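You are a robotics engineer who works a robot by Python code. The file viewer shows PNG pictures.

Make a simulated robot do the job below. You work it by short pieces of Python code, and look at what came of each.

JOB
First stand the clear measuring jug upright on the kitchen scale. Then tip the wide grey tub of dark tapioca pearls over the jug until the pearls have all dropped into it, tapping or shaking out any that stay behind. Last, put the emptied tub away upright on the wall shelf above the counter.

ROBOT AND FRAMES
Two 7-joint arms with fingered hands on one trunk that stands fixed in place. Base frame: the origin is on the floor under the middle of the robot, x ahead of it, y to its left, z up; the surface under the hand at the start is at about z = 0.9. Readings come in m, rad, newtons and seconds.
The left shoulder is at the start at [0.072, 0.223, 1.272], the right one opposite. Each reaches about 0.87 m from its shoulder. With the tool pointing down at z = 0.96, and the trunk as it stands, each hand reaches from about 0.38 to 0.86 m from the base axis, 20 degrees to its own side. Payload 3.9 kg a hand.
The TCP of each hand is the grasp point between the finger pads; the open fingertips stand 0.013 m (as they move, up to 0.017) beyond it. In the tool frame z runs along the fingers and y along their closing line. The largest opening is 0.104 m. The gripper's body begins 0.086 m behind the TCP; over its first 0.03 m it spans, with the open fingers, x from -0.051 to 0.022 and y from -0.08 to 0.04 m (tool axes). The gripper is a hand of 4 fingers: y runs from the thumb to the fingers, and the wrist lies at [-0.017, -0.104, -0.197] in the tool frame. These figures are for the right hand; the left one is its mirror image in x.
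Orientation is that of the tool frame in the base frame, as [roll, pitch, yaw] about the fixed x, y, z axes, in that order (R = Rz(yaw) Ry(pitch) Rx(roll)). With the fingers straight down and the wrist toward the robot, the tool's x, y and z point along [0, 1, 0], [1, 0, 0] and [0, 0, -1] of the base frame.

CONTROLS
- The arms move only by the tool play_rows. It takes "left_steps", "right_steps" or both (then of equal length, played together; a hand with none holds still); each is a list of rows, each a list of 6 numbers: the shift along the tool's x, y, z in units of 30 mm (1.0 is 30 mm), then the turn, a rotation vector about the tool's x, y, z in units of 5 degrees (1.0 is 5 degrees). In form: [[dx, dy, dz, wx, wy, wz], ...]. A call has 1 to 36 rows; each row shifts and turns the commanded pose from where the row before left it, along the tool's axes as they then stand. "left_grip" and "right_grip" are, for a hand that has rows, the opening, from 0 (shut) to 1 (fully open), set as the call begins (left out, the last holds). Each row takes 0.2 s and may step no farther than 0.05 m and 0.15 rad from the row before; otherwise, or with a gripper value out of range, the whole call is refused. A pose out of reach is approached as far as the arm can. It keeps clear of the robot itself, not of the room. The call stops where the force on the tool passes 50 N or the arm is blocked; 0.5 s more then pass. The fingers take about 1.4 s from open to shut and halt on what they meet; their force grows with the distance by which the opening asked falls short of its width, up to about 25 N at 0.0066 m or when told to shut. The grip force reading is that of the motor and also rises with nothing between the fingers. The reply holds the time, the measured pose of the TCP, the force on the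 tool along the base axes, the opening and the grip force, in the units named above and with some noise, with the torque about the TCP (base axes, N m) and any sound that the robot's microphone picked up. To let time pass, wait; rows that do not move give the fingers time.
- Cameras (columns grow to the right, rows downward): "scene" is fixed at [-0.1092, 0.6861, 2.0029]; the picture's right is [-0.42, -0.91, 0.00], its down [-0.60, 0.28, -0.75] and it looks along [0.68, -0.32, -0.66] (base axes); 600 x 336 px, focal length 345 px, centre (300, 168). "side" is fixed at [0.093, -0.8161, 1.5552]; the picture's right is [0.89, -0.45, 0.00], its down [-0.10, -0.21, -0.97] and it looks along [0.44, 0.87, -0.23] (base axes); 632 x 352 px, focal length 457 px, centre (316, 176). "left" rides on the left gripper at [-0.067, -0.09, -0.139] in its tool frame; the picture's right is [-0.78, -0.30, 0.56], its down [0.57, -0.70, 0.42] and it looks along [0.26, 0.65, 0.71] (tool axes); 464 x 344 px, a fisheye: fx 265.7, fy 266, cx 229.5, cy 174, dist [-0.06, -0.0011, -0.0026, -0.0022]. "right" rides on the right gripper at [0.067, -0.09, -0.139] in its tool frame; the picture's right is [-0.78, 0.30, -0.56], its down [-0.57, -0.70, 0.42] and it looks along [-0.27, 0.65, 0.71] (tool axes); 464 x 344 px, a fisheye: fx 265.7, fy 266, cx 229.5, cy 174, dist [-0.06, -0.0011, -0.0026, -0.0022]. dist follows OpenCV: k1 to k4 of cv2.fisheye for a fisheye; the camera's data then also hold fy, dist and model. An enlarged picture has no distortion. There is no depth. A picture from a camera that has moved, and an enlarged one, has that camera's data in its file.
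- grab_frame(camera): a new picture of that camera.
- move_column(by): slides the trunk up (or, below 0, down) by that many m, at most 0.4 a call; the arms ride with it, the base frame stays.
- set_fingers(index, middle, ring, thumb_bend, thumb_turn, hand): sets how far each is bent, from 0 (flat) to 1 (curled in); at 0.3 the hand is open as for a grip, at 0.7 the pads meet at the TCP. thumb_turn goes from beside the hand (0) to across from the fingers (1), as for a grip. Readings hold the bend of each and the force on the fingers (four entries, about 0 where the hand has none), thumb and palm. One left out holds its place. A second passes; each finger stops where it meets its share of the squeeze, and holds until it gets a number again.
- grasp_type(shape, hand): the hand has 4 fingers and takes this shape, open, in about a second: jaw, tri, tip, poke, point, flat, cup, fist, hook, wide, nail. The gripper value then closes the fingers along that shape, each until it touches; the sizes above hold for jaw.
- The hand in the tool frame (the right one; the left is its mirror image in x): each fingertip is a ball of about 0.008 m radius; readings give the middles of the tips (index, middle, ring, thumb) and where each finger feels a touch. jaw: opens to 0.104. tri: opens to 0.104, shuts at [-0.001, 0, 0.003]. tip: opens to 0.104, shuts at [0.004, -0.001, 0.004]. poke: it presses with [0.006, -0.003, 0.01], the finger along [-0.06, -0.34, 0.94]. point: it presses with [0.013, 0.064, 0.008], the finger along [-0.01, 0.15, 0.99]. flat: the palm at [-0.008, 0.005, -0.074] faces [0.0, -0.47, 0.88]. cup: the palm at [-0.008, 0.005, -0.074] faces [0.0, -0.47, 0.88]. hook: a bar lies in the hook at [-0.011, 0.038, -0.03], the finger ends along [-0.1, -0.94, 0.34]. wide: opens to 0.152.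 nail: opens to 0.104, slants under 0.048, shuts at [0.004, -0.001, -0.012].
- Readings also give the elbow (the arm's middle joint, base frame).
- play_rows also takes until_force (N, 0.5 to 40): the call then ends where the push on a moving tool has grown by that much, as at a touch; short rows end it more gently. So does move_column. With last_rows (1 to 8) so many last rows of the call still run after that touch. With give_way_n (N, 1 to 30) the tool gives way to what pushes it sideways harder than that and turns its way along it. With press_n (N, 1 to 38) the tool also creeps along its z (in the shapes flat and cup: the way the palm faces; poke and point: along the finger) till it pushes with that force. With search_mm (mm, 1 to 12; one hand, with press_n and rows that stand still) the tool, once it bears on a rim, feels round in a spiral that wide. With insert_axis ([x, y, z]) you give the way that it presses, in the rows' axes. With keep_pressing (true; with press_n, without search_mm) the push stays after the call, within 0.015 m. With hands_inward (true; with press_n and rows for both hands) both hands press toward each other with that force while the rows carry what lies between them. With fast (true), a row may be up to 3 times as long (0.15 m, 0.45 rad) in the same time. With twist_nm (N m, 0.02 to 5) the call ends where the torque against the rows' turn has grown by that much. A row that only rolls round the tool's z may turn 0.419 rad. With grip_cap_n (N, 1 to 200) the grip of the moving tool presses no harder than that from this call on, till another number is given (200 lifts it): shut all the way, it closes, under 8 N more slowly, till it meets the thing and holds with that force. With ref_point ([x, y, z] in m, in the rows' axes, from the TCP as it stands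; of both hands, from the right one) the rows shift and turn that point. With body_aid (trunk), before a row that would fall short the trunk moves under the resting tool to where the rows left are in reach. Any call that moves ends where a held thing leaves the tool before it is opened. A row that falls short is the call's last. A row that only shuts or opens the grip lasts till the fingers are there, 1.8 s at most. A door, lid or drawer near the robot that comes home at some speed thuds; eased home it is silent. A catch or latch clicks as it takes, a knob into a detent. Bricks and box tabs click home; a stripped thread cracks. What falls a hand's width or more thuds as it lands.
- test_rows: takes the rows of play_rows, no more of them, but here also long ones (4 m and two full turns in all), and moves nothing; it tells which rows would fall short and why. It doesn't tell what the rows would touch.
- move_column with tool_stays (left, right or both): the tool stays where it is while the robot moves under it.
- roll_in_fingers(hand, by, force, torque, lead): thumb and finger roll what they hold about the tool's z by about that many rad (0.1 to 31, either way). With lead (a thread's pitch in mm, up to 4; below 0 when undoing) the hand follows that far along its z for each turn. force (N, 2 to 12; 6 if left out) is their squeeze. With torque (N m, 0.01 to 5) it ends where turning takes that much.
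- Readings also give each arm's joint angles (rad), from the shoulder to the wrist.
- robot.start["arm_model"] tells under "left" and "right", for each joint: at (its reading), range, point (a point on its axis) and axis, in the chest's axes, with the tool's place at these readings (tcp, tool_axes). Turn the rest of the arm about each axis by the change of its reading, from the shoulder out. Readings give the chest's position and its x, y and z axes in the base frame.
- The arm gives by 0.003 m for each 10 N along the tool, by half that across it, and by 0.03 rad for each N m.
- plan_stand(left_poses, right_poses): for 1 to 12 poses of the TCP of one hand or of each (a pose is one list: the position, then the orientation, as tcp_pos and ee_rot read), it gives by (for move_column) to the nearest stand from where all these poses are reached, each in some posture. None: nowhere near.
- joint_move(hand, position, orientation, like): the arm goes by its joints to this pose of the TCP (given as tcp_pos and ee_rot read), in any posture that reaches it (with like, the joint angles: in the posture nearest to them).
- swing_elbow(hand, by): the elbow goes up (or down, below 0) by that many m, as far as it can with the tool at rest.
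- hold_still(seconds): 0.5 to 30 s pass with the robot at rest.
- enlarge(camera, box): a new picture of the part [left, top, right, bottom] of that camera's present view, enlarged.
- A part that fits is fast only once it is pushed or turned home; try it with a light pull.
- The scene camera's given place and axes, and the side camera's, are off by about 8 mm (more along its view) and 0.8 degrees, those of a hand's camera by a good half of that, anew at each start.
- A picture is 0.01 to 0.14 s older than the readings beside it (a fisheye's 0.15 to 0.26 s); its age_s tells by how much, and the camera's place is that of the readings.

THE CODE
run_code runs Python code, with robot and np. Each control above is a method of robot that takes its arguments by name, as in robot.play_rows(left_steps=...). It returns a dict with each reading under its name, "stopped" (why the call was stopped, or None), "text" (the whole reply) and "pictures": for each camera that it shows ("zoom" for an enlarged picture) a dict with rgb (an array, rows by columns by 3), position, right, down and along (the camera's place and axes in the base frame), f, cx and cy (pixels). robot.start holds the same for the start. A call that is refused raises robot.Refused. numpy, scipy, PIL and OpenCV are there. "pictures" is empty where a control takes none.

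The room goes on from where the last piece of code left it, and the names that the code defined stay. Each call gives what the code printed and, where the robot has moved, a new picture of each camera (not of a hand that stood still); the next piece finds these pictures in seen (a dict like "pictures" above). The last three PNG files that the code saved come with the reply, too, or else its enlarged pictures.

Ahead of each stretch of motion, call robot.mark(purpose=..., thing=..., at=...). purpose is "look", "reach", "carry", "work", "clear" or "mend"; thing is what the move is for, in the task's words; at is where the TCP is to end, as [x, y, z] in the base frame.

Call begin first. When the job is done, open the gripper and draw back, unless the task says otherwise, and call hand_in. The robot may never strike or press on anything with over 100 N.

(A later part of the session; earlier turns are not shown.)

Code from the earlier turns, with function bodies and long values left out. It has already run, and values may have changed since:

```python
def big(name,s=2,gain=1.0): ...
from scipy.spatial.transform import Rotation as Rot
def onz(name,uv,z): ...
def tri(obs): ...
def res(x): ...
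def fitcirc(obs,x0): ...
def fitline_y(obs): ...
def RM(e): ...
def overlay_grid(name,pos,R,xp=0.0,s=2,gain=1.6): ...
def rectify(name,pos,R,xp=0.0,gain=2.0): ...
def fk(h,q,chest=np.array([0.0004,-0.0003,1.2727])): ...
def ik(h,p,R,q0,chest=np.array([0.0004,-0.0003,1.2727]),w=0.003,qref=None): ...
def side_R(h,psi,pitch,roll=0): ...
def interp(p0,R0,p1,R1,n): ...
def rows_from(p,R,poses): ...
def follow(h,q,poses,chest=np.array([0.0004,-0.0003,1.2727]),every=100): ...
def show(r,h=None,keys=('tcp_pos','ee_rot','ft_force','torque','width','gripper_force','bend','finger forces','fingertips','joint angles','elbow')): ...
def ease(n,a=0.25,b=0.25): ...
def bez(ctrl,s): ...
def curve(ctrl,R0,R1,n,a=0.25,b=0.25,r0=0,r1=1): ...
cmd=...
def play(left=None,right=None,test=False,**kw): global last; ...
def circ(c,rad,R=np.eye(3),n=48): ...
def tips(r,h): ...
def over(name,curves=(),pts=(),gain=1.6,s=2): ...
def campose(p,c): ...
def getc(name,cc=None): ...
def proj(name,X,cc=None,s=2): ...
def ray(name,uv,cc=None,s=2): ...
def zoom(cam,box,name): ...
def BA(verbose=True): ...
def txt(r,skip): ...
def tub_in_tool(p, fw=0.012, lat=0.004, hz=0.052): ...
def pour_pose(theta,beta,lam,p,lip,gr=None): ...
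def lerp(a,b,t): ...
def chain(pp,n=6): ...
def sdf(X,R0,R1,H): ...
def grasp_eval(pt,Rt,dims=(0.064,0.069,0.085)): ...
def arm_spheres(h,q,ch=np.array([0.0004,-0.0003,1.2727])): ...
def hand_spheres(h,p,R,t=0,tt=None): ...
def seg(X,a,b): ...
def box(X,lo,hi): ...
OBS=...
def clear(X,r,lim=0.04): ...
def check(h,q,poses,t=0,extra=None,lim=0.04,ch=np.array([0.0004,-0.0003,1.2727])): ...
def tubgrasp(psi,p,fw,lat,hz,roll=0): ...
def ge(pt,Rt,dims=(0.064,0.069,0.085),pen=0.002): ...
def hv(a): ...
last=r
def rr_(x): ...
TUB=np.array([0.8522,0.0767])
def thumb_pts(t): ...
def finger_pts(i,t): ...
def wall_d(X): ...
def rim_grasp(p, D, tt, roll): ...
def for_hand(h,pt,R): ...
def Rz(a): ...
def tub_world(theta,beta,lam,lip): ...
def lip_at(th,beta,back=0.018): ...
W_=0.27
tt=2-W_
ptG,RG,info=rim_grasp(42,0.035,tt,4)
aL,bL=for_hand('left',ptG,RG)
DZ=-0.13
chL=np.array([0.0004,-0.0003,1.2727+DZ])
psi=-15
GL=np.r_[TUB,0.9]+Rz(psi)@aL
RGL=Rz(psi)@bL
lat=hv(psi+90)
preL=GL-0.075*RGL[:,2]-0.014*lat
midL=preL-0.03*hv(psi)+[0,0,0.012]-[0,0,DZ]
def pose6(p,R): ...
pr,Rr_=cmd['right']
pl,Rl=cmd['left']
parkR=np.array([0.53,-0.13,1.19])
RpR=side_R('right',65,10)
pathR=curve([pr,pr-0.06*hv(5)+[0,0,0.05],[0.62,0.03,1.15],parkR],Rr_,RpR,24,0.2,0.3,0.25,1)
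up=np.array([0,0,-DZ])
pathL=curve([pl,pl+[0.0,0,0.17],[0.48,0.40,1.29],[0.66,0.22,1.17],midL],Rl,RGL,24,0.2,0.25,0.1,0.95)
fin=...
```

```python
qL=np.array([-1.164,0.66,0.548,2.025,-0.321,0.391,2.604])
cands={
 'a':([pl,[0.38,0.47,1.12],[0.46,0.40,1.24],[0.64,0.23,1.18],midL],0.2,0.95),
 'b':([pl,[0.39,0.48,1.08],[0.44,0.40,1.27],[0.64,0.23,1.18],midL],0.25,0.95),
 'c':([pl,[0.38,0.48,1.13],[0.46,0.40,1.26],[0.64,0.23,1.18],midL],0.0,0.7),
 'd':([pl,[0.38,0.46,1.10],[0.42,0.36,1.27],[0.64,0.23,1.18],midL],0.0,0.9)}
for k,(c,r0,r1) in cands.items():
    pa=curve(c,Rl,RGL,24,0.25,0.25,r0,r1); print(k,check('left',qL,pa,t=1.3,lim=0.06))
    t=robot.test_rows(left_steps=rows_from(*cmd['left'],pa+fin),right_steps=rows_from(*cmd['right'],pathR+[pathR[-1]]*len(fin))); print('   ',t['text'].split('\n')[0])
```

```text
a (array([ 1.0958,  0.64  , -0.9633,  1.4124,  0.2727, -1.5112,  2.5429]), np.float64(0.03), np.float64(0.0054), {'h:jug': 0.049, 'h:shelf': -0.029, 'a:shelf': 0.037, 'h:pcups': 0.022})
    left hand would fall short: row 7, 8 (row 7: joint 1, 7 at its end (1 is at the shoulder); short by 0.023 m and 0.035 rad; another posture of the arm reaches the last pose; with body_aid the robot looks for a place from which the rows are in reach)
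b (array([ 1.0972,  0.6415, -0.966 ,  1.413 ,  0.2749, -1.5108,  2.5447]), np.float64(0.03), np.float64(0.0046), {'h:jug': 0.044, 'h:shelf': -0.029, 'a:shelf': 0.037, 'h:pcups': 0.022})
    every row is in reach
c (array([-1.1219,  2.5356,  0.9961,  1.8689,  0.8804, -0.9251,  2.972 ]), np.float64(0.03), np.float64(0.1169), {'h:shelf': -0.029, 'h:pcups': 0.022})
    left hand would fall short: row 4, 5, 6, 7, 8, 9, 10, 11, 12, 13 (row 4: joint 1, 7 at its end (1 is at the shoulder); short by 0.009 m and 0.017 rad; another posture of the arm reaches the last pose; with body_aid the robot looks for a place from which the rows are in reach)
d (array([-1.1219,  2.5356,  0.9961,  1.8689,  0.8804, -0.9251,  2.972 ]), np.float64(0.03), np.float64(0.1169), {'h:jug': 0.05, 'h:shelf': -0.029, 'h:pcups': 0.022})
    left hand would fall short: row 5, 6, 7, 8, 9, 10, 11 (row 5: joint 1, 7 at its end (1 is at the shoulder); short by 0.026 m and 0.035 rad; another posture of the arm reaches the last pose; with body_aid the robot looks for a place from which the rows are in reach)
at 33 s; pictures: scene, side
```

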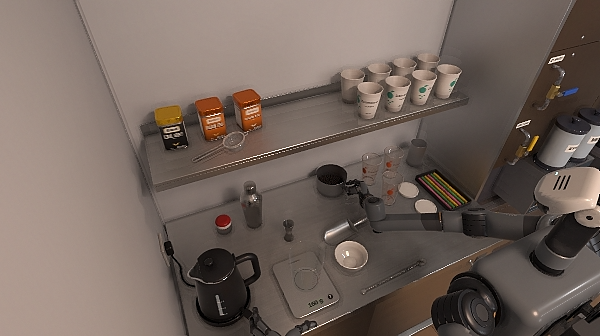

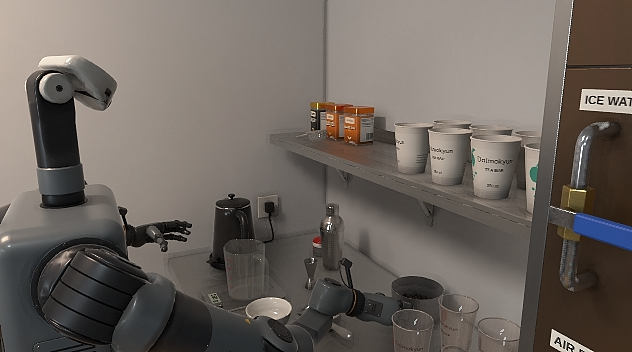

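```python
print('bracket plate bottom',tri({'d4':(712,603),'r11':(322,210),'l15':(760,478)}),'strut foot',tri({'d4':(712,560),'r11':(268,168),'l15':(785,462)}))
o,d=ray('d4',(665,495)); yb=tri({'d4':(712,603),'r11':(322,210),'l15':(760,478)})[1]; print(o+d*(yb-o[1])/d[1])
print('bracket1',tri({'d4':(366,448),'l15':(455,228)}), [ (lambda o,d:o+d*(0.63-o[1])/d[1])(*ray('l15',uv)) for uv in [(560,60)]])
OBS['bracket']=lambda X:seg(X,[0.945,yb,1.19],[0.76,yb,1.30])-0.02
midL=np.array([0.70,0.20,1.145])
pathL=curve([pl,[0.39,0.48,1.08],[0.44,0.40,1.27],[0.60,0.25,1.17],midL],Rl,RGL,24,0.25,0.25,0.25,0.95)
q,mm,em,w=check('left',qL,pathL,t=1.3,lim=0.06); print(q,mm,em,w)
m2=midL+[0,0,DZ]
preL=GL-0.07*hv(psi)+[0,0,0.068]-0.016*lat
pathL2=curve([m2,(m2+preL)/2+[0,0,0.01],preL],RGL,RGL,8,0.3,0.4)
q,mm,em,w=check('left',q,[(m2,RGL)]+pathL2,t=tt,lim=0.06,ch=chL); print(q,mm,em,w,fk('left',q,chL)[2][3])
finL=curve([preL,GL-0.025*RGL[:,2]-0.018*lat+[0,0,0.008],GL-0.014*lat,GL-0.002*lat],RGL,RGL,12,0.2,0.5)
for sl in (finL[:4],finL[4:8],finL[8:]):
    q,mm,em,w=check('left',q,sl,t=tt,lim=0.04,ch=chL); print(q,mm,em,w)
parkR=np.array([0.56,-0.13,1.21]); RpR=side_R('right',60,10)
pathR=curve([pr,pr-0.06*hv(5)+[0,0,0.05],[0.63,0.02,1.17],parkR],Rr_,RpR,18,0.2,0.3,0.3,1); pathR+=[pathR[-1]]*6
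qr,mm,em,w=check('right',np.array(last['right_joint angles']),pathR,t=1.9,lim=0.06); print(qr,mm,em,w,fk('right',qr)[2][[3,5]])
print(check('right',qr,[(parkR+[0,0,DZ],RpR)],t=1.9,lim=0.1,ch=chL))
# distance between the two arms on the way
ql=qL.copy(); qr=np.array(last['right_joint angles']); dm=9
for (p1,R1),(p2,R2) in zip(pathL,pathR):
    ql=ik('left',p1,R1,ql)[0]; qr=ik('right',p2,R2,qr)[0]
    A=[np.concatenate(v) for v in zip(arm_spheres('left',ql),hand_spheres('left',p1,R1,1.3))]; B=[np.concatenate(v) for v in zip(arm_spheres('right',qr),hand_spheres('right',p2,R2,1.9))]
    dm=min(dm,(np.linalg.norm(A[0][:,None]-B[0][None],axis=2)-A[1][:,None]-B[1][None]).min())
print('arm gap',dm)
ex=[(p+up,R) for p,R in pathL2[1::2]+finL[3::4]]
t=play(left=pathL+ex,right=pathR+[pathR[-1]]*len(ex),test=True)
```

```text
bracket plate bottom [0.9562 0.1629 1.1214] strut foot [0.9559 0.1643 1.1512]
[0.9118 0.1629 1.202 ]
bracket1 [0.9582 0.6464 1.1198] [array([0.7093, 0.63  , 1.2821])]
[ 0.9246  0.875  -0.905   1.8448  0.2879 -1.6526  2.6029] 0.03 0.006 {'h:jug': 0.046, 'h:shelf': 0.053}
[ 1.1565  0.6162 -1.0041  1.331   0.3105 -1.4787  2.5477] 0.35 0.0 {'a:jug': -0.001, 'a:jugH': 0.017, 'h:scoop': 0.049, 'h:tub': 0.025} [0.3542 0.3115 1.0794]
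[ 1.193   0.5234 -1.0523  1.1333  0.3051 -1.3706  2.5576] 0.44 0.0 {'a:jug': 0.011, 'a:jugH': 0.018, 'h:tub': 0.004}
[ 1.2477  0.3845 -1.1162  0.8277  0.3204 -1.2037  2.5623] 0.44 0.0 {'a:jug': 0.028, 'a:jugH': 0.028, 'h:tub': 0.007, 'h:counter': 0.024}
[ 1.2684  0.336  -1.1396  0.6952  0.3394 -1.1226  2.5514] 0.44 0.0 {'h:counter': 0.013, 'h:tub': -0.0}
[ 0.1287  1.1435 -0.4123  2.3604 -0.0402 -0.578   2.5948] 0.11 0.0 {'a:scoopH': 0.043, 'a:scoop': 0.034, 'a:counter': 0.053, 'h:cupA': 0.033, 'h:scoopH': 0.032, 'h:scoop': 0.058, 'h:counter': 0.021, 'h:tub': 0.006} [[ 0.1257 -0.4801  1.1472]
 [ 0.3713 -0.2479  1.2276]]
(array([ 0.1287,  1.1435, -0.4123,  2.3604, -0.0402, -0.578 ,  2.5948]), np.float64(0.15), np.float64(0.0), {'a:counter': 0.09, 'h:cupA': 0.061})
arm gap 0.19339763853422753
left 31 rows, max step 0.046 m 0.040 rad
right 31 rows, max step 0.027 m 0.063 rad
left hand would fall short: row 8 (row 8: joint 1, 7 at its end (1 is at the shoulder); short by 0.02 m and 0.035 rad; another posture of the arm reaches the last pose; with body_aid the robot looks for a place from which the rows are in reach)
left fingertips at the last pose, as now bent (base frame): [[0.886, 0.238, 1.096], [0.87, 0.241, 1.076], [0.849, 0.244, 1.059], [0.842, 0.077, 1.094]]
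right fingertips at the last pose, as now bent (base frame): [[0.588, -0.139, 1.219], [0.568, -0.132, 1.199], [0.566, -0.138, 1.181], [0.561, -0.126, 1.22]]
at 33 s; pictures: scene, side
```

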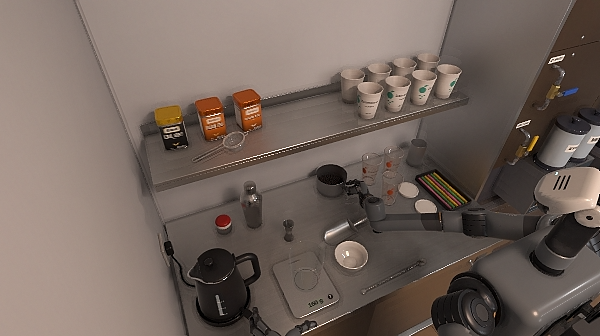

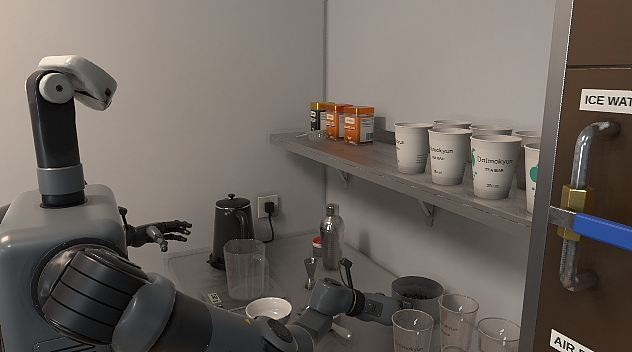

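```python
def fish(h,p,R,X):
    s=1 if h=='right' else -1
    o=p+R@np.array([0.067*s,-0.09,-0.139]); C=R@np.array([[-0.78,0.30*s,-0.56*s],[-0.57*s,-0.70,0.42],[-0.27*s,0.65,0.71]]).T
    q=(np.atleast_2d(X)-o)@C; th=np.arctan2(np.hypot(q[:,0],q[:,1]),q[:,2]); td=th*(1-0.06*th**2-0.0011*th**4-0.0026*th**6)
    ph=np.arctan2(q[:,1],q[:,0]); return np.round(np.stack([229.5+266*td*np.cos(ph),174+266*td*np.sin(ph)],1))
for psiR,pR_,rollR in ((75,15,0),(85,15,0),(70,20,-25),(60,25,-40)):
    RpR=side_R('right',psiR,pR_,rollR); parkR=np.array([0.59,-0.11,1.17])
    pathR=curve([pr,pr-0.06*hv(5)+[0,0,0.05],[0.63,0.02,1.15],parkR],Rr_,RpR,20,0.2,0.3,0.3,1)
    qr,mm,em,w=check('right',np.array(last['right_joint angles']),pathR,t=1.9,lim=0.05); print(psiR,pR_,rollR,np.round(qr,2),mm,em,w,fk('right',qr)[2][[3,5]].round(2).tolist())
    print('    ',fish('right',parkR,RpR,[[0.466,0.386,1.065],[0.466,0.40,1.2],[0.466,0.386,0.92]]).tolist(),check('right',qr,[(parkR-[0,0,0.08],RpR)],t=1.9,lim=0.08,ch=np.array([0,0,1.19]))[3])
DZ=-0.08; chL=np.array([0.0004,-0.0003,1.2727+DZ]); up=np.array([0,0,-DZ])
midL=preL+up-0.02*hv(psi)+[0,0,0.0]
print(preL,midL)
for c1,c2,r0 in (([0.39,0.48,1.08],[0.44,0.40,1.27],0.25),([0.41,0.47,1.09],[0.45,0.40,1.25],0.3),([0.40,0.49,1.09],[0.47,0.41,1.25],0.35),([0.42,0.49,1.09],[0.46,0.42,1.26],0.35)):
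    pa=curve([pl,c1,c2,[0.62,0.24,1.15],midL],Rl,RGL,24,0.25,0.25,r0,0.95)
    q,mm,em,w=check('left',qL,pa,t=1.3,lim=0.05); print(np.round(q,2),mm,em,w)
    t=robot.test_rows(left_steps=rows_from(*cmd['left'],pa+[(GL+up,RGL),(GL+up+0.008*hv(-10),RGL)]),right_steps=rows_from(*cmd['right'],pathR+[pathR[-1]]*6)); print('   ',t['text'].split('\n')[0])
    q,mm,em,w=check('left',q,[(midL-up,RGL),(preL,RGL)]+finL,t=tt,lim=0.06,ch=chL); print('     ',np.round(q,2),mm,em,w)
```

```text
75 15 0 [ 0.39  1.28 -0.67  2.14  0.18 -0.23  2.47] 0.1 0.0 {'a:scoopH': 0.042, 'a:scoop': 0.033, 'h:cupA': 0.03, 'h:scoopH': 0.031, 'h:counter': 0.02, 'h:tub': 0.005} [[0.17, -0.49, 1.19], [0.44, -0.27, 1.2]]
     [[66.0, 361.0], [12.0, 328.0], [121.0, 384.0]] {'h:cupA': 0.031}
85 15 0 [ 0.6   1.4  -0.89  2.05  0.35  0.04  2.39] 0.1 0.0 {'a:scoopH': 0.042, 'a:scoop': 0.033, 'h:cupA': 0.029, 'h:scoopH': 0.031, 'h:counter': 0.02, 'h:tub': 0.005} [[0.18, -0.49, 1.24], [0.47, -0.29, 1.2]]
     [[74.0, 330.0], [24.0, 296.0], [125.0, 355.0]] {'h:cupA': 0.029}
70 20 -25 [ 0.28  1.11 -0.54  1.99 -0.49 -0.05  2.58] 0.1 0.0 {'a:scoopH': 0.042, 'a:scoop': 0.033, 'h:cupA': 0.03, 'h:scoopH': 0.031, 'h:counter': 0.02, 'h:tub': 0.005} [[0.16, -0.47, 1.15], [0.44, -0.27, 1.18]]
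     [[8.0, 320.0], [-28.0, 262.0], [51.0, 368.0]] {'h:cupA': 0.035}
60 25 -40 [ 0.27  1.12 -0.53  2.   -0.83 -0.13  2.68] 0.1 0.0 {'a:scoopH': 0.042, 'a:scoop': 0.033, 'h:cupA': 0.031, 'h:scoopH': 0.031, 'h:counter': 0.02, 'h:tub': 0.005} [[0.16, -0.47, 1.15], [0.42, -0.26, 1.18]]
     [[-35.0, 281.0], [-56.0, 211.0], [-4.0, 341.0]] {'h:cupA': 0.041}
[0.7969 0.1592 1.0176] [0.7775 0.1644 1.0976]
[ 1.02  0.62 -0.98  1.4   0.2  -1.47  2.58] 0.03 0.0042 {'h:jug': 0.042, 'h:shelf': 0.008}
    every row is in reach
      [ 1.23  0.24 -1.15  0.53  0.28 -1.01  2.59] 0.4 0.0 {'a:jug': 0.017, 'a:jugH': 0.029, 'h:tub': -0.0, 'h:counter': 0.013, 'a:scoop': 0.045, 'a:tub': 0.043, 'a:scoopH': 0.059, 'h:back': 0.057}
[ 1.02  0.61 -0.97  1.4   0.2  -1.47  2.58] 0.03 0.0005 {'h:jug': 0.038, 'h:shelf': 0.008}
    every row is in reach
      [ 1.23  0.24 -1.14  0.53  0.28 -1.01  2.59] 0.4 0.0 {'a:jug': 0.017, 'a:jugH': 0.029, 'h:tub': -0.0, 'h:counter': 0.013, 'a:scoop': 0.045, 'a:tub': 0.043, 'a:scoopH': 0.059, 'h:back': 0.057}
[ 1.02  0.61 -0.97  1.4   0.2  -1.47  2.58] 0.03 0.0005 {'h:jug': 0.044, 'h:shelf': 0.008}
    every row is in reach
      [ 1.23  0.24 -1.14  0.52  0.27 -1.01  2.59] 0.4 0.0 {'a:jug': 0.017, 'a:jugH': 0.029, 'h:tub': -0.0, 'h:counter': 0.013, 'a:scoop': 0.045, 'a:tub': 0.043, 'a:scoopH': 0.059, 'h:back': 0.057}
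[ 1.02  0.61 -0.97  1.4   0.2  -1.47  2.58] 0.03 0.0001 {'h:jug': 0.049, 'h:shelf': 0.008}
    every row is in reach
      [ 1.23  0.24 -1.14  0.52  0.27 -1.01  2.59] 0.4 0.0 {'a:jug': 0.017, 'a:jugH': 0.029, 'h:tub': -0.0, 'h:counter': 0.013, 'a:scoop': 0.045, 'a:tub': 0.043, 'a:scoopH': 0.059, 'h:back': 0.057}
at 33 s; pictures: scene, side
```

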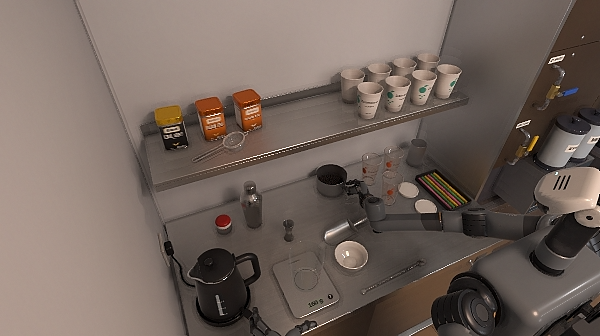

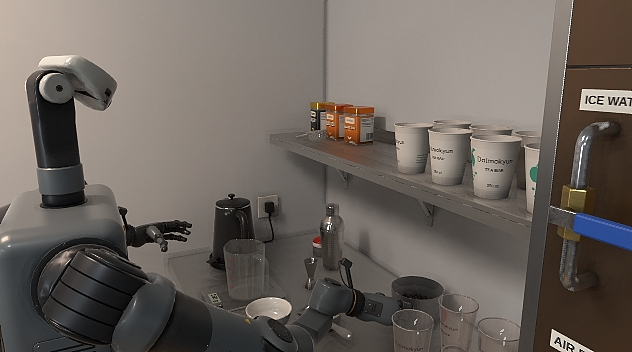

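```python
RpR=side_R('right',40,20); parkR=np.array([0.58,-0.16,1.16])
pathR=curve([pr,pr-0.06*hv(5)+[0,0,0.05],[0.63,0.02,1.15],parkR],Rr_,RpR,18,0.2,0.3,0.3,1); pathR+=[pathR[-1]]*10
qr,mm,em,w=check('right',np.array(last['right_joint angles']),pathR,t=1.9,lim=0.06); print(np.round(qr,2),mm,em,w,fk('right',qr)[2][[3,5]].round(2).tolist())
preL=GL-0.07*hv(psi)+[0,0,0.074]-0.016*lat
pathL=curve([pl,[0.42,0.49,1.09],[0.46,0.42,1.29],[0.63,0.22,1.15],preL],Rl,RGL,28,0.25,0.25,0.3,0.92)
q=qL.copy()
for i in range(0,28,4):
    q,mm,em,w=check('left',q,pathL[i:i+4],t=1.3,lim=0.06); print(np.round(q,2),mm,em,w,fk('left',q)[2][3].round(2))
ql=qL.copy(); qr=np.array(last['right_joint angles']); dm=9
for (p1,R1),(p2,R2) in zip(pathL,pathR):
    ql=ik('left',p1,R1,ql)[0]; qr=ik('right',p2,R2,qr)[0]
    A=[np.concatenate(v) for v in zip(arm_spheres('left',ql),hand_spheres('left',p1,R1,1.3))]; B=[np.concatenate(v) for v in zip(arm_spheres('right',qr),hand_spheres('right',p2,R2,1.9))]
    dm=min(dm,(np.linalg.norm(A[0][:,None]-B[0][None],axis=2)-A[1][:,None]-B[1][None]).min())
print('arm gap',dm)
print(check('left',q,[(preL,RGL)],t=tt,lim=0.06,ch=chL))
t=play(left=pathL+[(GL,RGL)],right=pathR+[pathR[-1]],test=True)
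```

```text
[ 0.24  1.03 -0.59  2.35 -0.18 -1.08  2.59] 0.1 0.0 {'a:scoopH': 0.043, 'a:scoop': 0.034, 'a:counter': 0.053, 'h:cupA': 0.029, 'h:scoopH': 0.032, 'h:scoop': 0.058, 'h:counter': 0.021, 'h:tub': 0.006} [[0.15, -0.46, 1.12], [0.37, -0.2, 1.21]]
[-1.11  0.71  0.56  2.07 -0.46  0.28  2.78] 0.03 0.0 {} [-0.17  0.39  1.19]
[-1.12  0.98  0.59  2.3  -0.07 -0.1   2.6 ] 0.03 0.0006 {'h:jug': 0.053} [-0.13  0.44  1.23]
[-0.91  1.37  0.51  2.41  0.01 -0.61  2.78] 0.06 0.0 {'h:jug': 0.055} [-0.03  0.5   1.26]
[ 0.22  1.44 -0.47  2.33  0.18 -1.15  2.75] 0.03 0.0001 {} [0.13 0.5  1.23]
[ 0.68  0.97 -0.83  1.96  0.12 -1.44  2.63] 0.25 0.0 {} [0.25 0.43 1.16]
[ 0.91  0.63 -0.99  1.45  0.13 -1.43  2.63] 0.37 0.0 {'a:jug': 0.049, 'h:shelf': 0.053} [0.32 0.34 1.15]
[ 0.99  0.51 -1.04  1.18  0.13 -1.31  2.66] 0.35 0.0 {'a:jug': 0.051, 'h:tub': 0.029} [0.34 0.3  1.15]
arm gap 0.18677769680232184
(array([ 1.0642,  0.5583, -0.9685,  1.2875,  0.2051, -1.4315,  2.5542]), np.float64(0.45), np.float64(0.0), {'a:jug': 0.025, 'a:jugH': 0.032, 'h:tub': 0.03})
left 29 rows, max step 0.103 m 0.039 rad
right 29 rows, max step 0.026 m 0.026 rad
left hand would fall short: row 29 (row 29: the arm is stretched; short by 0.018 m and 0.0 rad; the last pose is in reach with the trunk moved by -0.05 m; with body_aid the robot looks for a place from which the rows are in reach)
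left fingertips at the last pose, as now bent (base frame): [[0.886, 0.239, 0.966], [0.87, 0.243, 0.946], [0.85, 0.245, 0.93], [0.843, 0.079, 0.964]]
right fingertips at the last pose, as now bent (base frame): [[0.604, -0.177, 1.168], [0.585, -0.165, 1.149], [0.579, -0.172, 1.132], [0.583, -0.155, 1.17]]
at 33 s; pictures: scene, side
```

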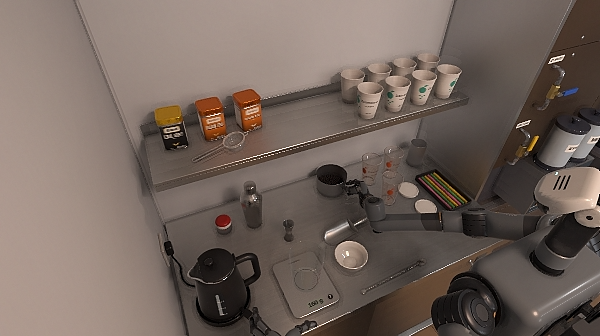

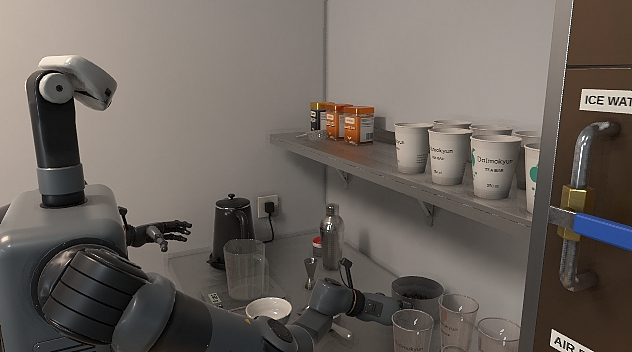

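```python
robot.mark(purpose='mend',thing='wide grey tub',at=[float(v) for v in GL])
r=robot.grasp_type(shape='jaw',hand='left'); print(r['left_fingertips'],r['left_bend'],r['right_fingertips'])
r=play(left=pathL,right=pathR,left_grip=W_,grip_cap_n=200); txt(r,'xx')
T=tips(r,'left'); tm=[circ([*TUB,0.9845],0.069),circ([*TUB,0.9],0.064)]
zoom('left',[180,120,404,344],'l16'); over('l16',tm,T,1.8)
zoom('scene',[280,150,380,215],'s16'); over('s16',tm,T,1.6)
zoom('side',[200,190,470,345],'d16'); over('d16',tm,T,1.8)
```

```text
[[-0.0117, 0.0596, 0.0024], [0.0108, 0.0613, 0.0028], [0.0355, 0.0606, 0.0003], [0.0, -0.0612, 0.0006]] [0.3, 0.29, 0.29, 0.21, 0.97] [[0.0085, 0.0224, 0.0025], [-0.0118, 0.0077, 0.0042], [-0.0296, 0.0092, 0.0001], [0.0098, -0.0002, 0.002]]
left 28 rows, max step 0.030 m 0.039 rad
right 28 rows, max step 0.026 m 0.026 rad
left pos err [0.0001 0.0001 0.0014] rot err [-0.0036 -0.0085 -0.0004]
right pos err [0.0003 0.0004 0.    ] rot err [-0.0062  0.0022 -0.0021]
time: 40.5
left_tcp_pos: [0.797, 0.1593, 1.025]
left_ee_rot: [-3.061, 0.844, 2.986]
left_ft_force: [-1.0, 0.4, -0.4]
left_torque: [0.0, 0.04, 0.01]
left_width: 0.0296
left_gripper_force: 0.1
left_shape: jaw
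left_bend: [0.6, 0.6, 0.59, 0.58, 1.0]
left_finger forces: [0.0, 0.0, 0.0, 0.0, 0.0, 0.1]
left_fingertips: [[-0.0096, 0.0208, 0.0039], [0.0111, 0.0221, 0.004], [0.0308, 0.0226, 0.0001], [0.0009, -0.0229, 0.0025]]
left_joint angles: [0.948, 0.468, -0.962, 1.162, 0.059, -1.307, 2.611]
left_elbow: [0.3319, 0.2847, 1.1392]
right_tcp_pos: [0.5803, -0.1596, 1.16]
right_ee_rot: [3.132, -1.216, 0.705]
right_ft_force: [0.1, -1.1, -0.1]
right_torque: [0.01, -0.01, 0.0]
right_width: 0.0084
right_gripper_force: 0.1
right_shape: fingers
right_bend: [0.6, 0.7, 0.69, 0.7, 0.96]
right_finger forces: [0.0, 0.0, 0.1, 0.1, 0.1, 0.0]
right_fingertips: [[0.0085, 0.0224, 0.0025], [-0.0118, 0.0077, 0.0042], [-0.0296, 0.0092, 0.0001], [0.0098, -0.0002, 0.002]]
right_joint angles: [0.206, 0.949, -0.548, 2.344, -0.183, -1.086, 2.505]
right_elbow: [0.1468, -0.4453, 1.1009]
left joints allow a turn about the tool's z of: [1.745, -1.222]
right joints allow a turn about the tool's z of: [1.396, -0.873]
chest position: [0.0004, -0.0005, 1.2732]
at 41 s; pictures: scene, right, left, side, l16.png, s16.png, d16.png
```

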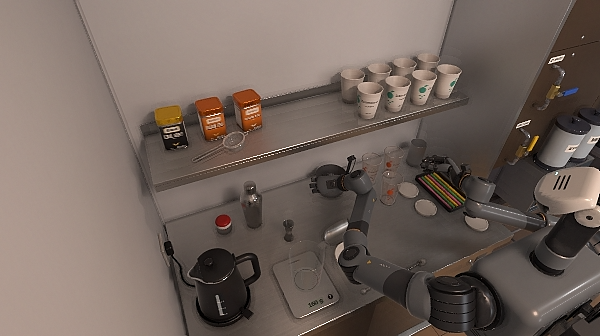

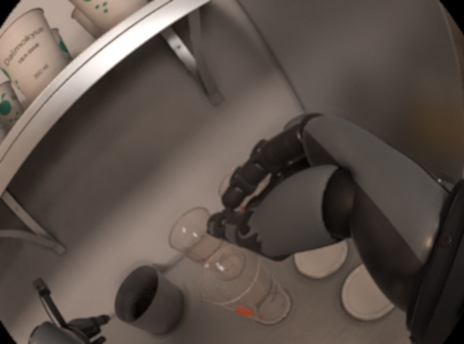

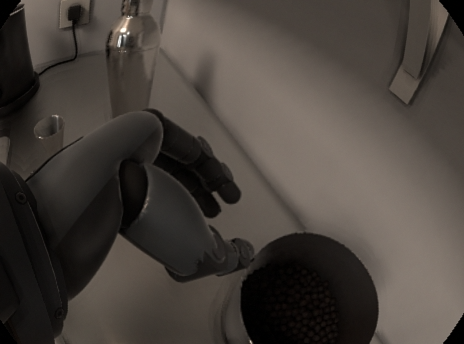

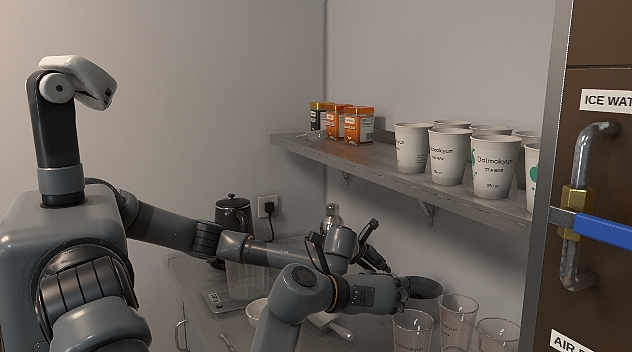

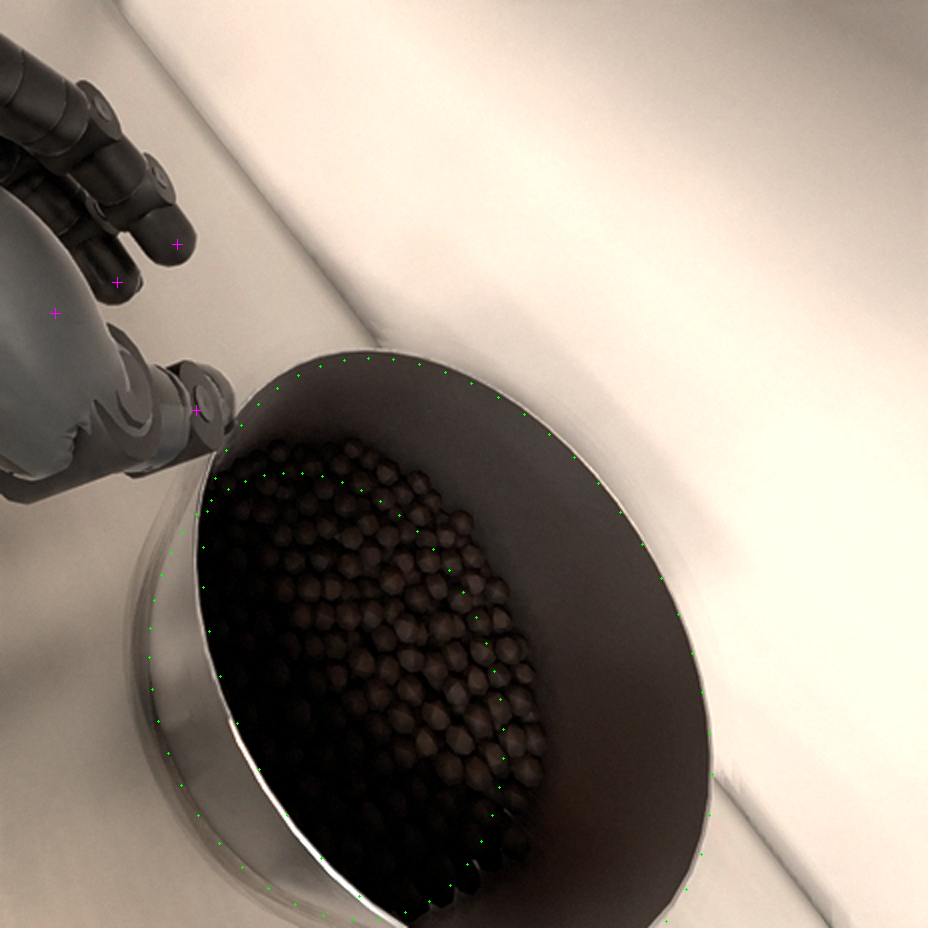

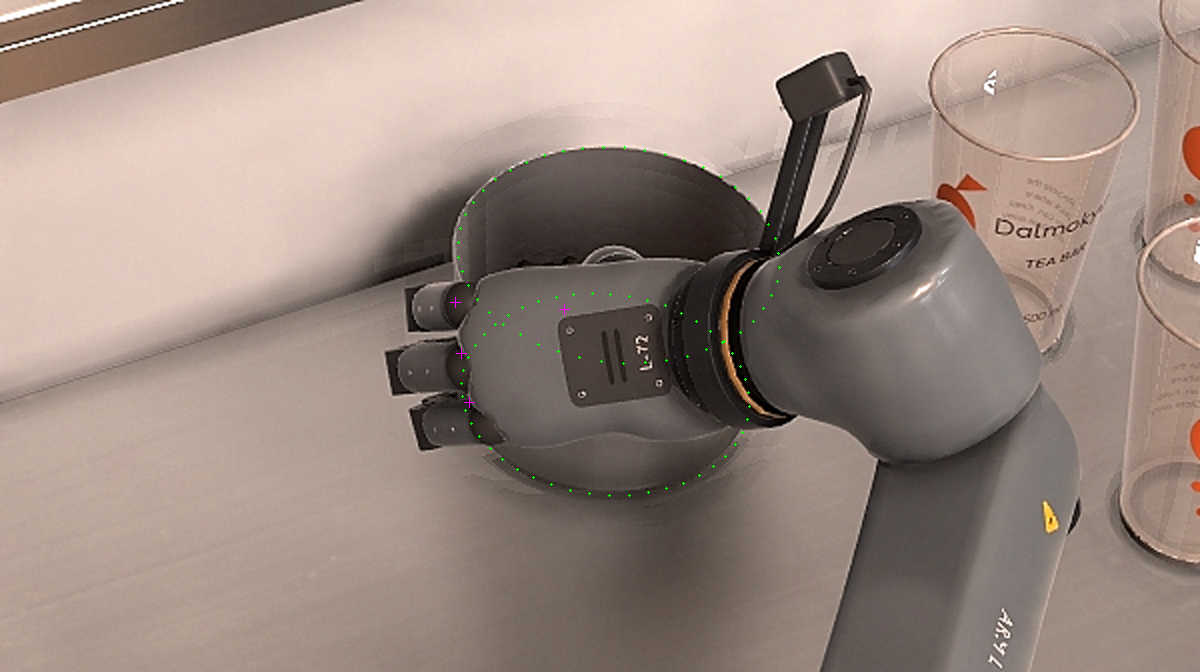

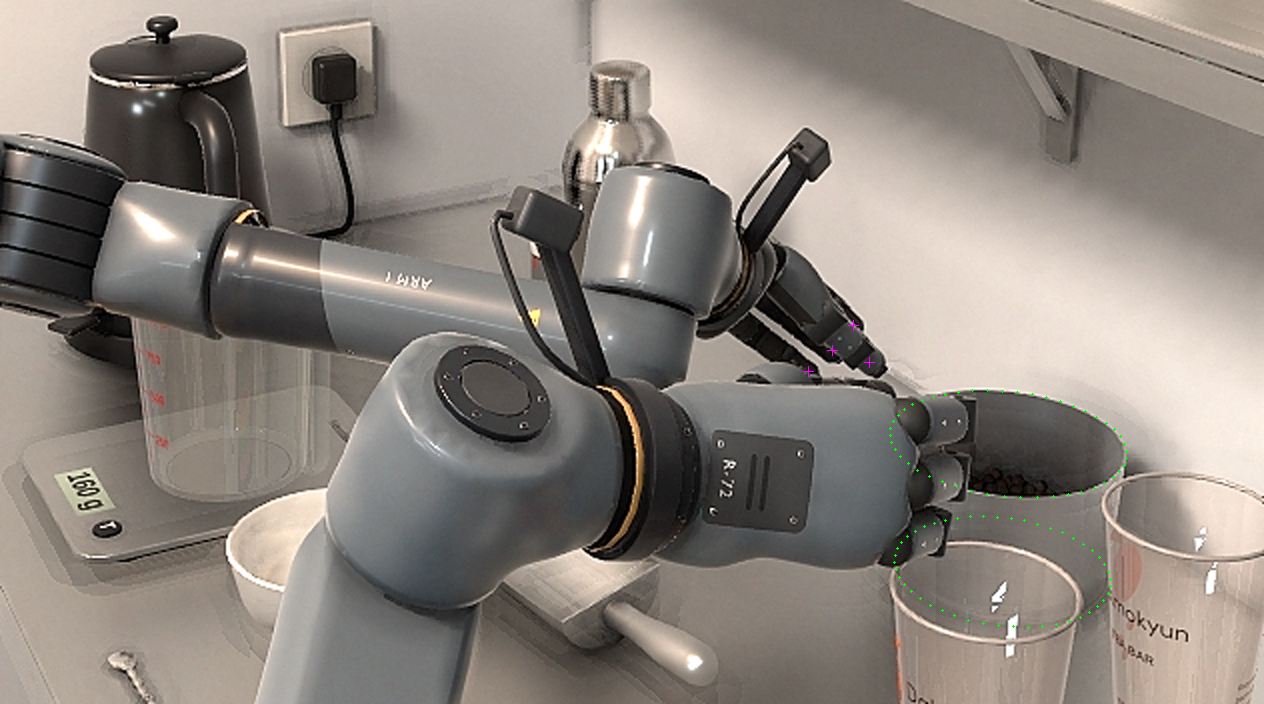

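```python
print('tub from left cam',fitcirc({'l16':[(197,540),(370,349),(712,770),(640,545),(520,407),(270,380),(232,722),(330,870),(690,885)],'s16':[(452,245),(615,147),(520,165),(720,175)],'d16':[(1127,460),(995,391),(1025,497)]},[0.85,0.077,0.985,0.069]))
DZ=-0.07; chL=np.array([0.0004,-0.0003,1.2727+DZ])
qa=np.array(last['left_joint angles'])
print(check('left',qa,[cmd['left']],t=tt,lim=0.07)); q,mm,em,w=check('left',qa,[cmd['left']],t=tt,lim=0.07,ch=chL); print(q,w)
if min(w.values())>0.02:
    r=robot.move_column(by=DZ,tool_stays='left'); last=r; txt(r,'xx')
    cmd['right']=(cmd['right'][0]+[0,0,r['chest position'][2]-1.2727],cmd['right'][1])
    print(np.array(r['left_tcp_pos'])-cmd['left'][0])
```

```text
tub from left cam (array([0.8522, 0.078 , 0.9842, 0.07  ]), np.float64(0.0019386700325122325))
(array([ 0.9488,  0.4648, -0.9625,  1.1623,  0.0635, -1.3111,  2.6061]), np.float64(0.4), np.float64(0.0), {'a:jug': 0.057, 'a:jugH': 0.06, 'h:tub': 0.03})
[ 1.0136  0.5078 -0.8964  1.2613  0.1266 -1.4229  2.5144] {'a:jug': 0.031, 'a:jugH': 0.035, 'h:tub': 0.03}
time: 42.2
left_tcp_pos: [0.7965, 0.1609, 1.0248]
left_ee_rot: [-3.061, 0.844, 2.986]
left_ft_force: [-0.7, -0.3, 0.5]
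left_torque: [0.0, 0.0, 0.01]
left_width: 0.0296
left_gripper_force: 0.0
left_shape: jaw
left_bend: [0.6, 0.6, 0.59, 0.58, 1.0]
left_finger forces: [0.0, 0.0, 0.0, 0.0, 0.0, 0.0]
left_fingertips: [[-0.0096, 0.0208, 0.0039], [0.0111, 0.0221, 0.004], [0.0308, 0.0226, 0.0001], [0.0009, -0.0229, 0.0025]]
left_joint angles: [1.016, 0.517, -0.909, 1.262, 0.131, -1.415, 2.529]
left_elbow: [0.341, 0.2995, 1.0963]
right_tcp_pos: [0.5794, -0.1592, 1.0902]
right_ee_rot: [3.132, -1.216, 0.705]
right_ft_force: [0.6, -0.2, 0.0]
right_torque: [0.01, 0.02, -0.05]
right_width: 0.0084
right_gripper_force: 0.0
right_shape: fingers
right_bend: [0.6, 0.7, 0.69, 0.7, 0.96]
right_finger forces: [0.0, 0.1, 0.0, 0.0, 0.1, 0.0]
right_fingertips: [[0.0085, 0.0224, 0.0025], [-0.0118, 0.0077, 0.0042], [-0.0296, 0.0092, 0.0001], [0.0098, -0.0002, 0.002]]
right_joint angles: [0.206, 0.958, -0.553, 2.342, -0.19, -1.082, 2.517]
right_elbow: [0.148, -0.4448, 1.036]
chest position: [-0.0002, -0.0002, 1.2052]
[-0.0004  0.0017  0.0012]
at 42 s; pictures: scene, right, side
```

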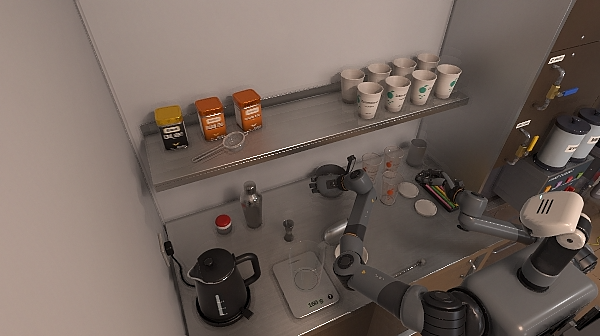

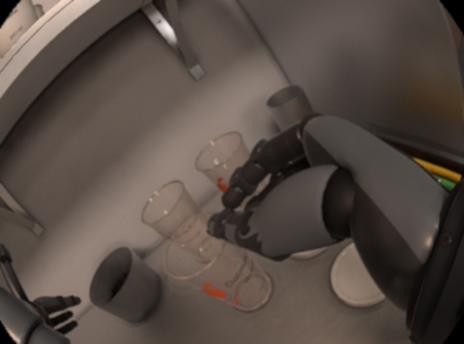

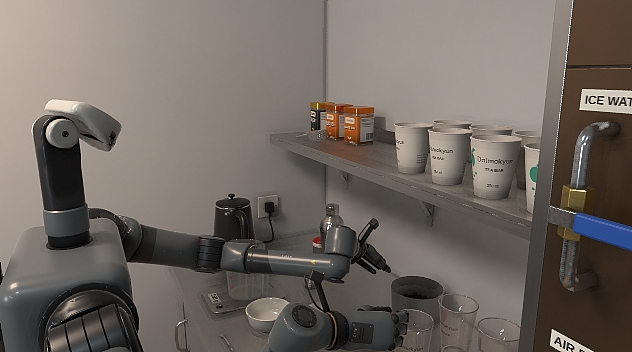

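```python
TUB=np.array([0.8522,0.0778]); chL=np.array([0,0,1.2052])
GL=np.r_[TUB,0.9]+Rz(psi)@aL
finL=curve([cmd['left'][0],GL-0.025*hv(psi)+[0,0,0.055]-0.02*lat,GL-0.016*lat+[0,0,0.004],GL-0.0005*lat],RGL,RGL,13,0.2,0.5)
q=np.array(last['left_joint angles']); ok=True
for sl in (finL[:4],finL[4:8],finL[8:11],finL[11:]):
    q,mm,em,w=check('left',q,sl,t=tt,lim=0.04,ch=chL); print(np.round(q,2),mm,em,w)
t=play(left=finL,test=True)
if 'every row is in reach' in t['text']:
    r=play(left=finL); txt(r,'right')
    T=tips(r,'left'); tm=[circ([*TUB,0.9845],0.0695),circ([*TUB,0.9],0.0645)]
    zoom('left',[140,110,374,344],'l17'); over('l17',tm,T,2.2)
    zoom('scene',[285,150,375,205],'s17'); over('s17',tm,T,1.6)
    zoom('side',[340,235,470,325],'d17'); over('d17',tm,T,2.0)
```

```text
[ 1.08  0.42 -0.96  1.03  0.14 -1.3   2.54] 0.46 0.0 {'a:jug': 0.033, 'a:jugH': 0.037, 'h:tub': 0.014}
[ 1.16  0.28 -1.03  0.68  0.17 -1.11  2.57] 0.43 0.0 {'h:tub': 0.01, 'h:counter': 0.033}
[ 1.21  0.19 -1.08  0.46  0.21 -0.98  2.58] 0.42 0.0 {'h:counter': 0.016, 'h:tub': 0.003}
[ 1.22  0.18 -1.09  0.42  0.22 -0.96  2.58] 0.39 0.0 {'h:counter': 0.013, 'h:tub': -0.002}
left 13 rows, max step 0.012 m 0.000 rad
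every row is in reach
left fingertips at the last pose, as now bent (base frame): [[0.882, 0.177, 0.953], [0.869, 0.18, 0.938], [0.853, 0.183, 0.926], [0.866, 0.135, 0.949]]
left 13 rows, max step 0.012 m 0.000 rad
left pos err [-0.0001 -0.0006  0.0021] rot err [-0.0032 -0.0065  0.0016]
time: 45.2
left_tcp_pos: [0.8684, 0.1565, 0.9517]
left_ee_rot: [-3.061, 0.842, 2.988]
left_ft_force: [1.1, -1.4, 3.3]
left_torque: [0.02, 0.1, 0.12]
left_width: 0.0297
left_gripper_force: 0.1
left_shape: jaw
left_bend: [0.6, 0.6, 0.59, 0.58, 1.0]
left_finger forces: [0.0, 0.0, 0.0, 0.1, 3.1, 0.0]
left_fingertips: [[-0.0096, 0.0208, 0.0039], [0.0111, 0.0221, 0.004], [0.0308, 0.0226, 0.0001], [0.0003, -0.0248, 0.0032]]
left_touch: [-, -, -, [0.0058, -0.0316, -0.056]]
left_joint angles: [1.218, 0.188, -1.084, 0.442, 0.216, -0.967, 2.581]
left_elbow: [0.359, 0.1868, 1.1175]
left joints allow a turn about the tool's z of: [1.222, 0.0]
chest position: [-0.0005, -0.0005, 1.2031]
at 45 s; pictures: scene, left, side, l17.png, s17.png, d17.png
```

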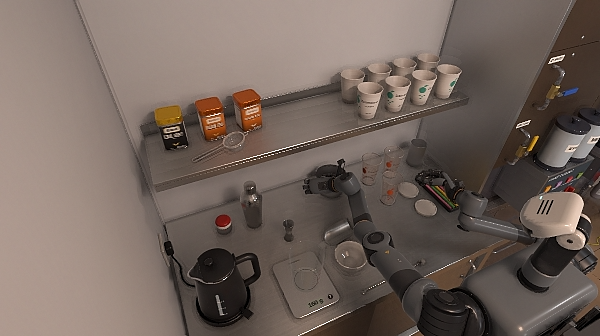

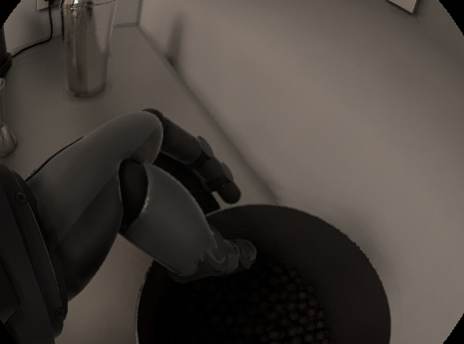

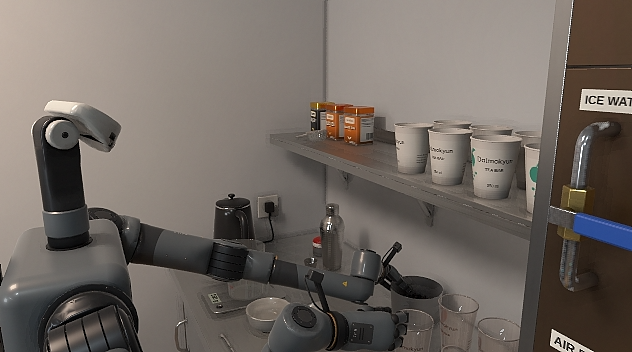

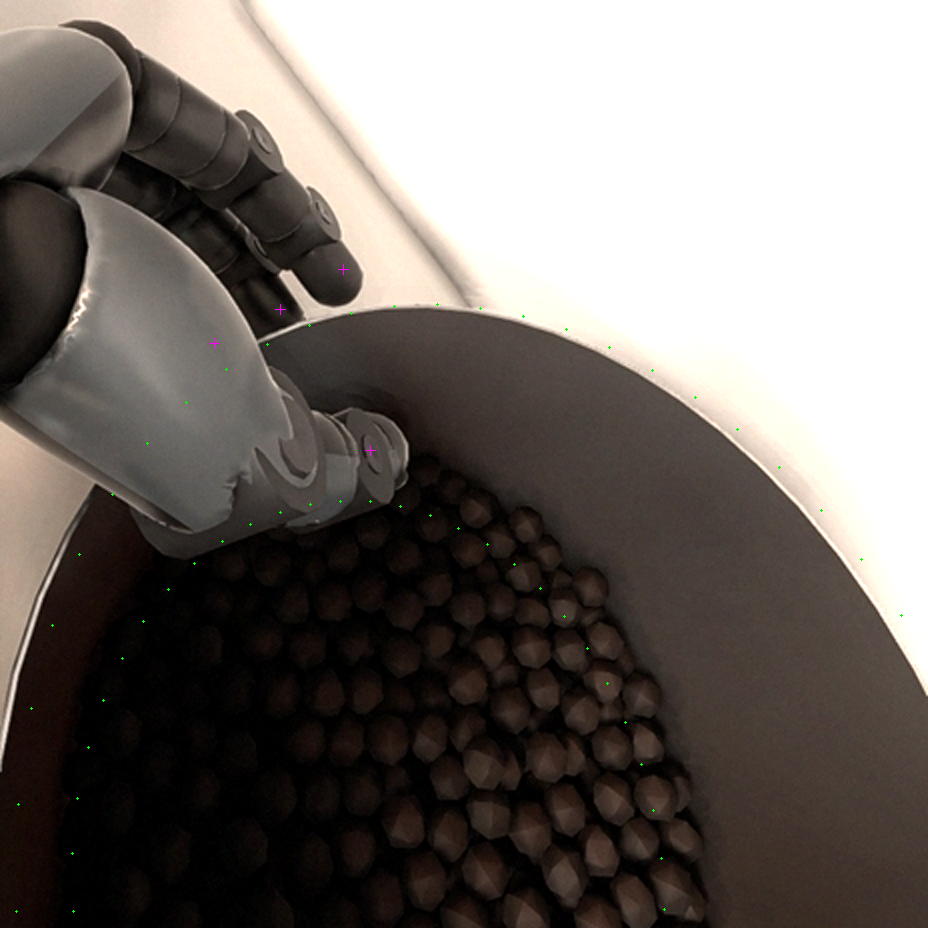

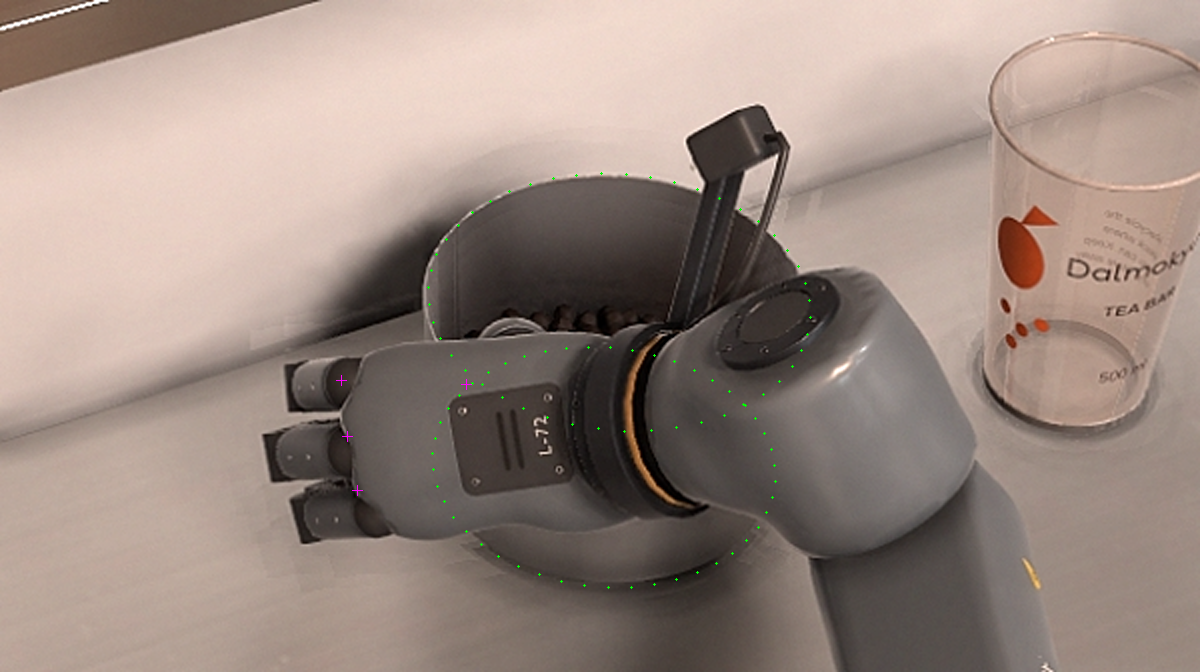

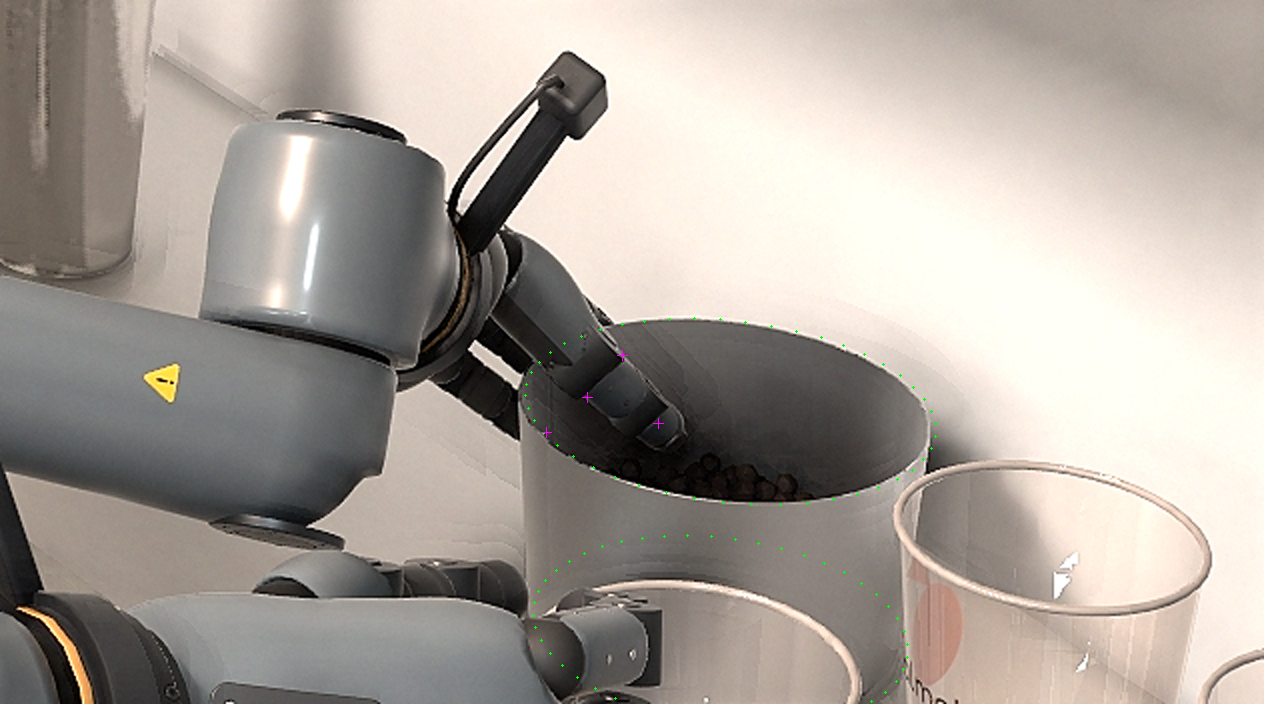

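```python
r=robot.set_fingers(hand='left',index=0.95,middle=0.95,ring=0.76); last=r
txt(r,'right')
T=tips(r,'left')
zoom('left',[140,110,374,344],'l18'); over('l18',tm,T,2.2)
zoom('scene',[285,150,375,205],'s18'); over('s18',tm,T,1.6)
zoom('side',[340,235,470,325],'d18'); over('d18',tm,T,2.0)
```

```text
time: 46.7
left_tcp_pos: [0.869, 0.1612, 0.9503]
left_ee_rot: [-3.064, 0.837, 2.987]
left_ft_force: [1.1, 0.6, 1.4]
left_mean force: [0.48, -1.54, 2.24]
left_torque: [0.0, 0.12, 0.09]
left_width: 0.0099
left_gripper_force: 12.3
left_shape: fingers
left_bend: [0.81, 0.81, 0.76, 0.6, 1.0]
left_finger forces: [5.4, 6.6, 0.0, 0.1, 12.6, 0.1]
left_fingertips: [[-0.0053, -0.0148, -0.013], [0.0105, -0.0115, -0.0178], [0.0291, -0.0051, -0.0095], [0.0009, -0.0296, 0.0037]]
left_touch: [[-0.0066, -0.0202, -0.015], [0.0111, -0.0188, -0.013], -, [0.0042, -0.032, -0.0538]]
left_joint angles: [1.215, 0.194, -1.082, 0.45, 0.215, -0.972, 2.58]
left_elbow: [0.3614, 0.1905, 1.1141]
chest position: [-0.0002, -0.0001, 1.2031]
at 47 s; pictures: scene, left, side, l18.png, s18.png, d18.png
```

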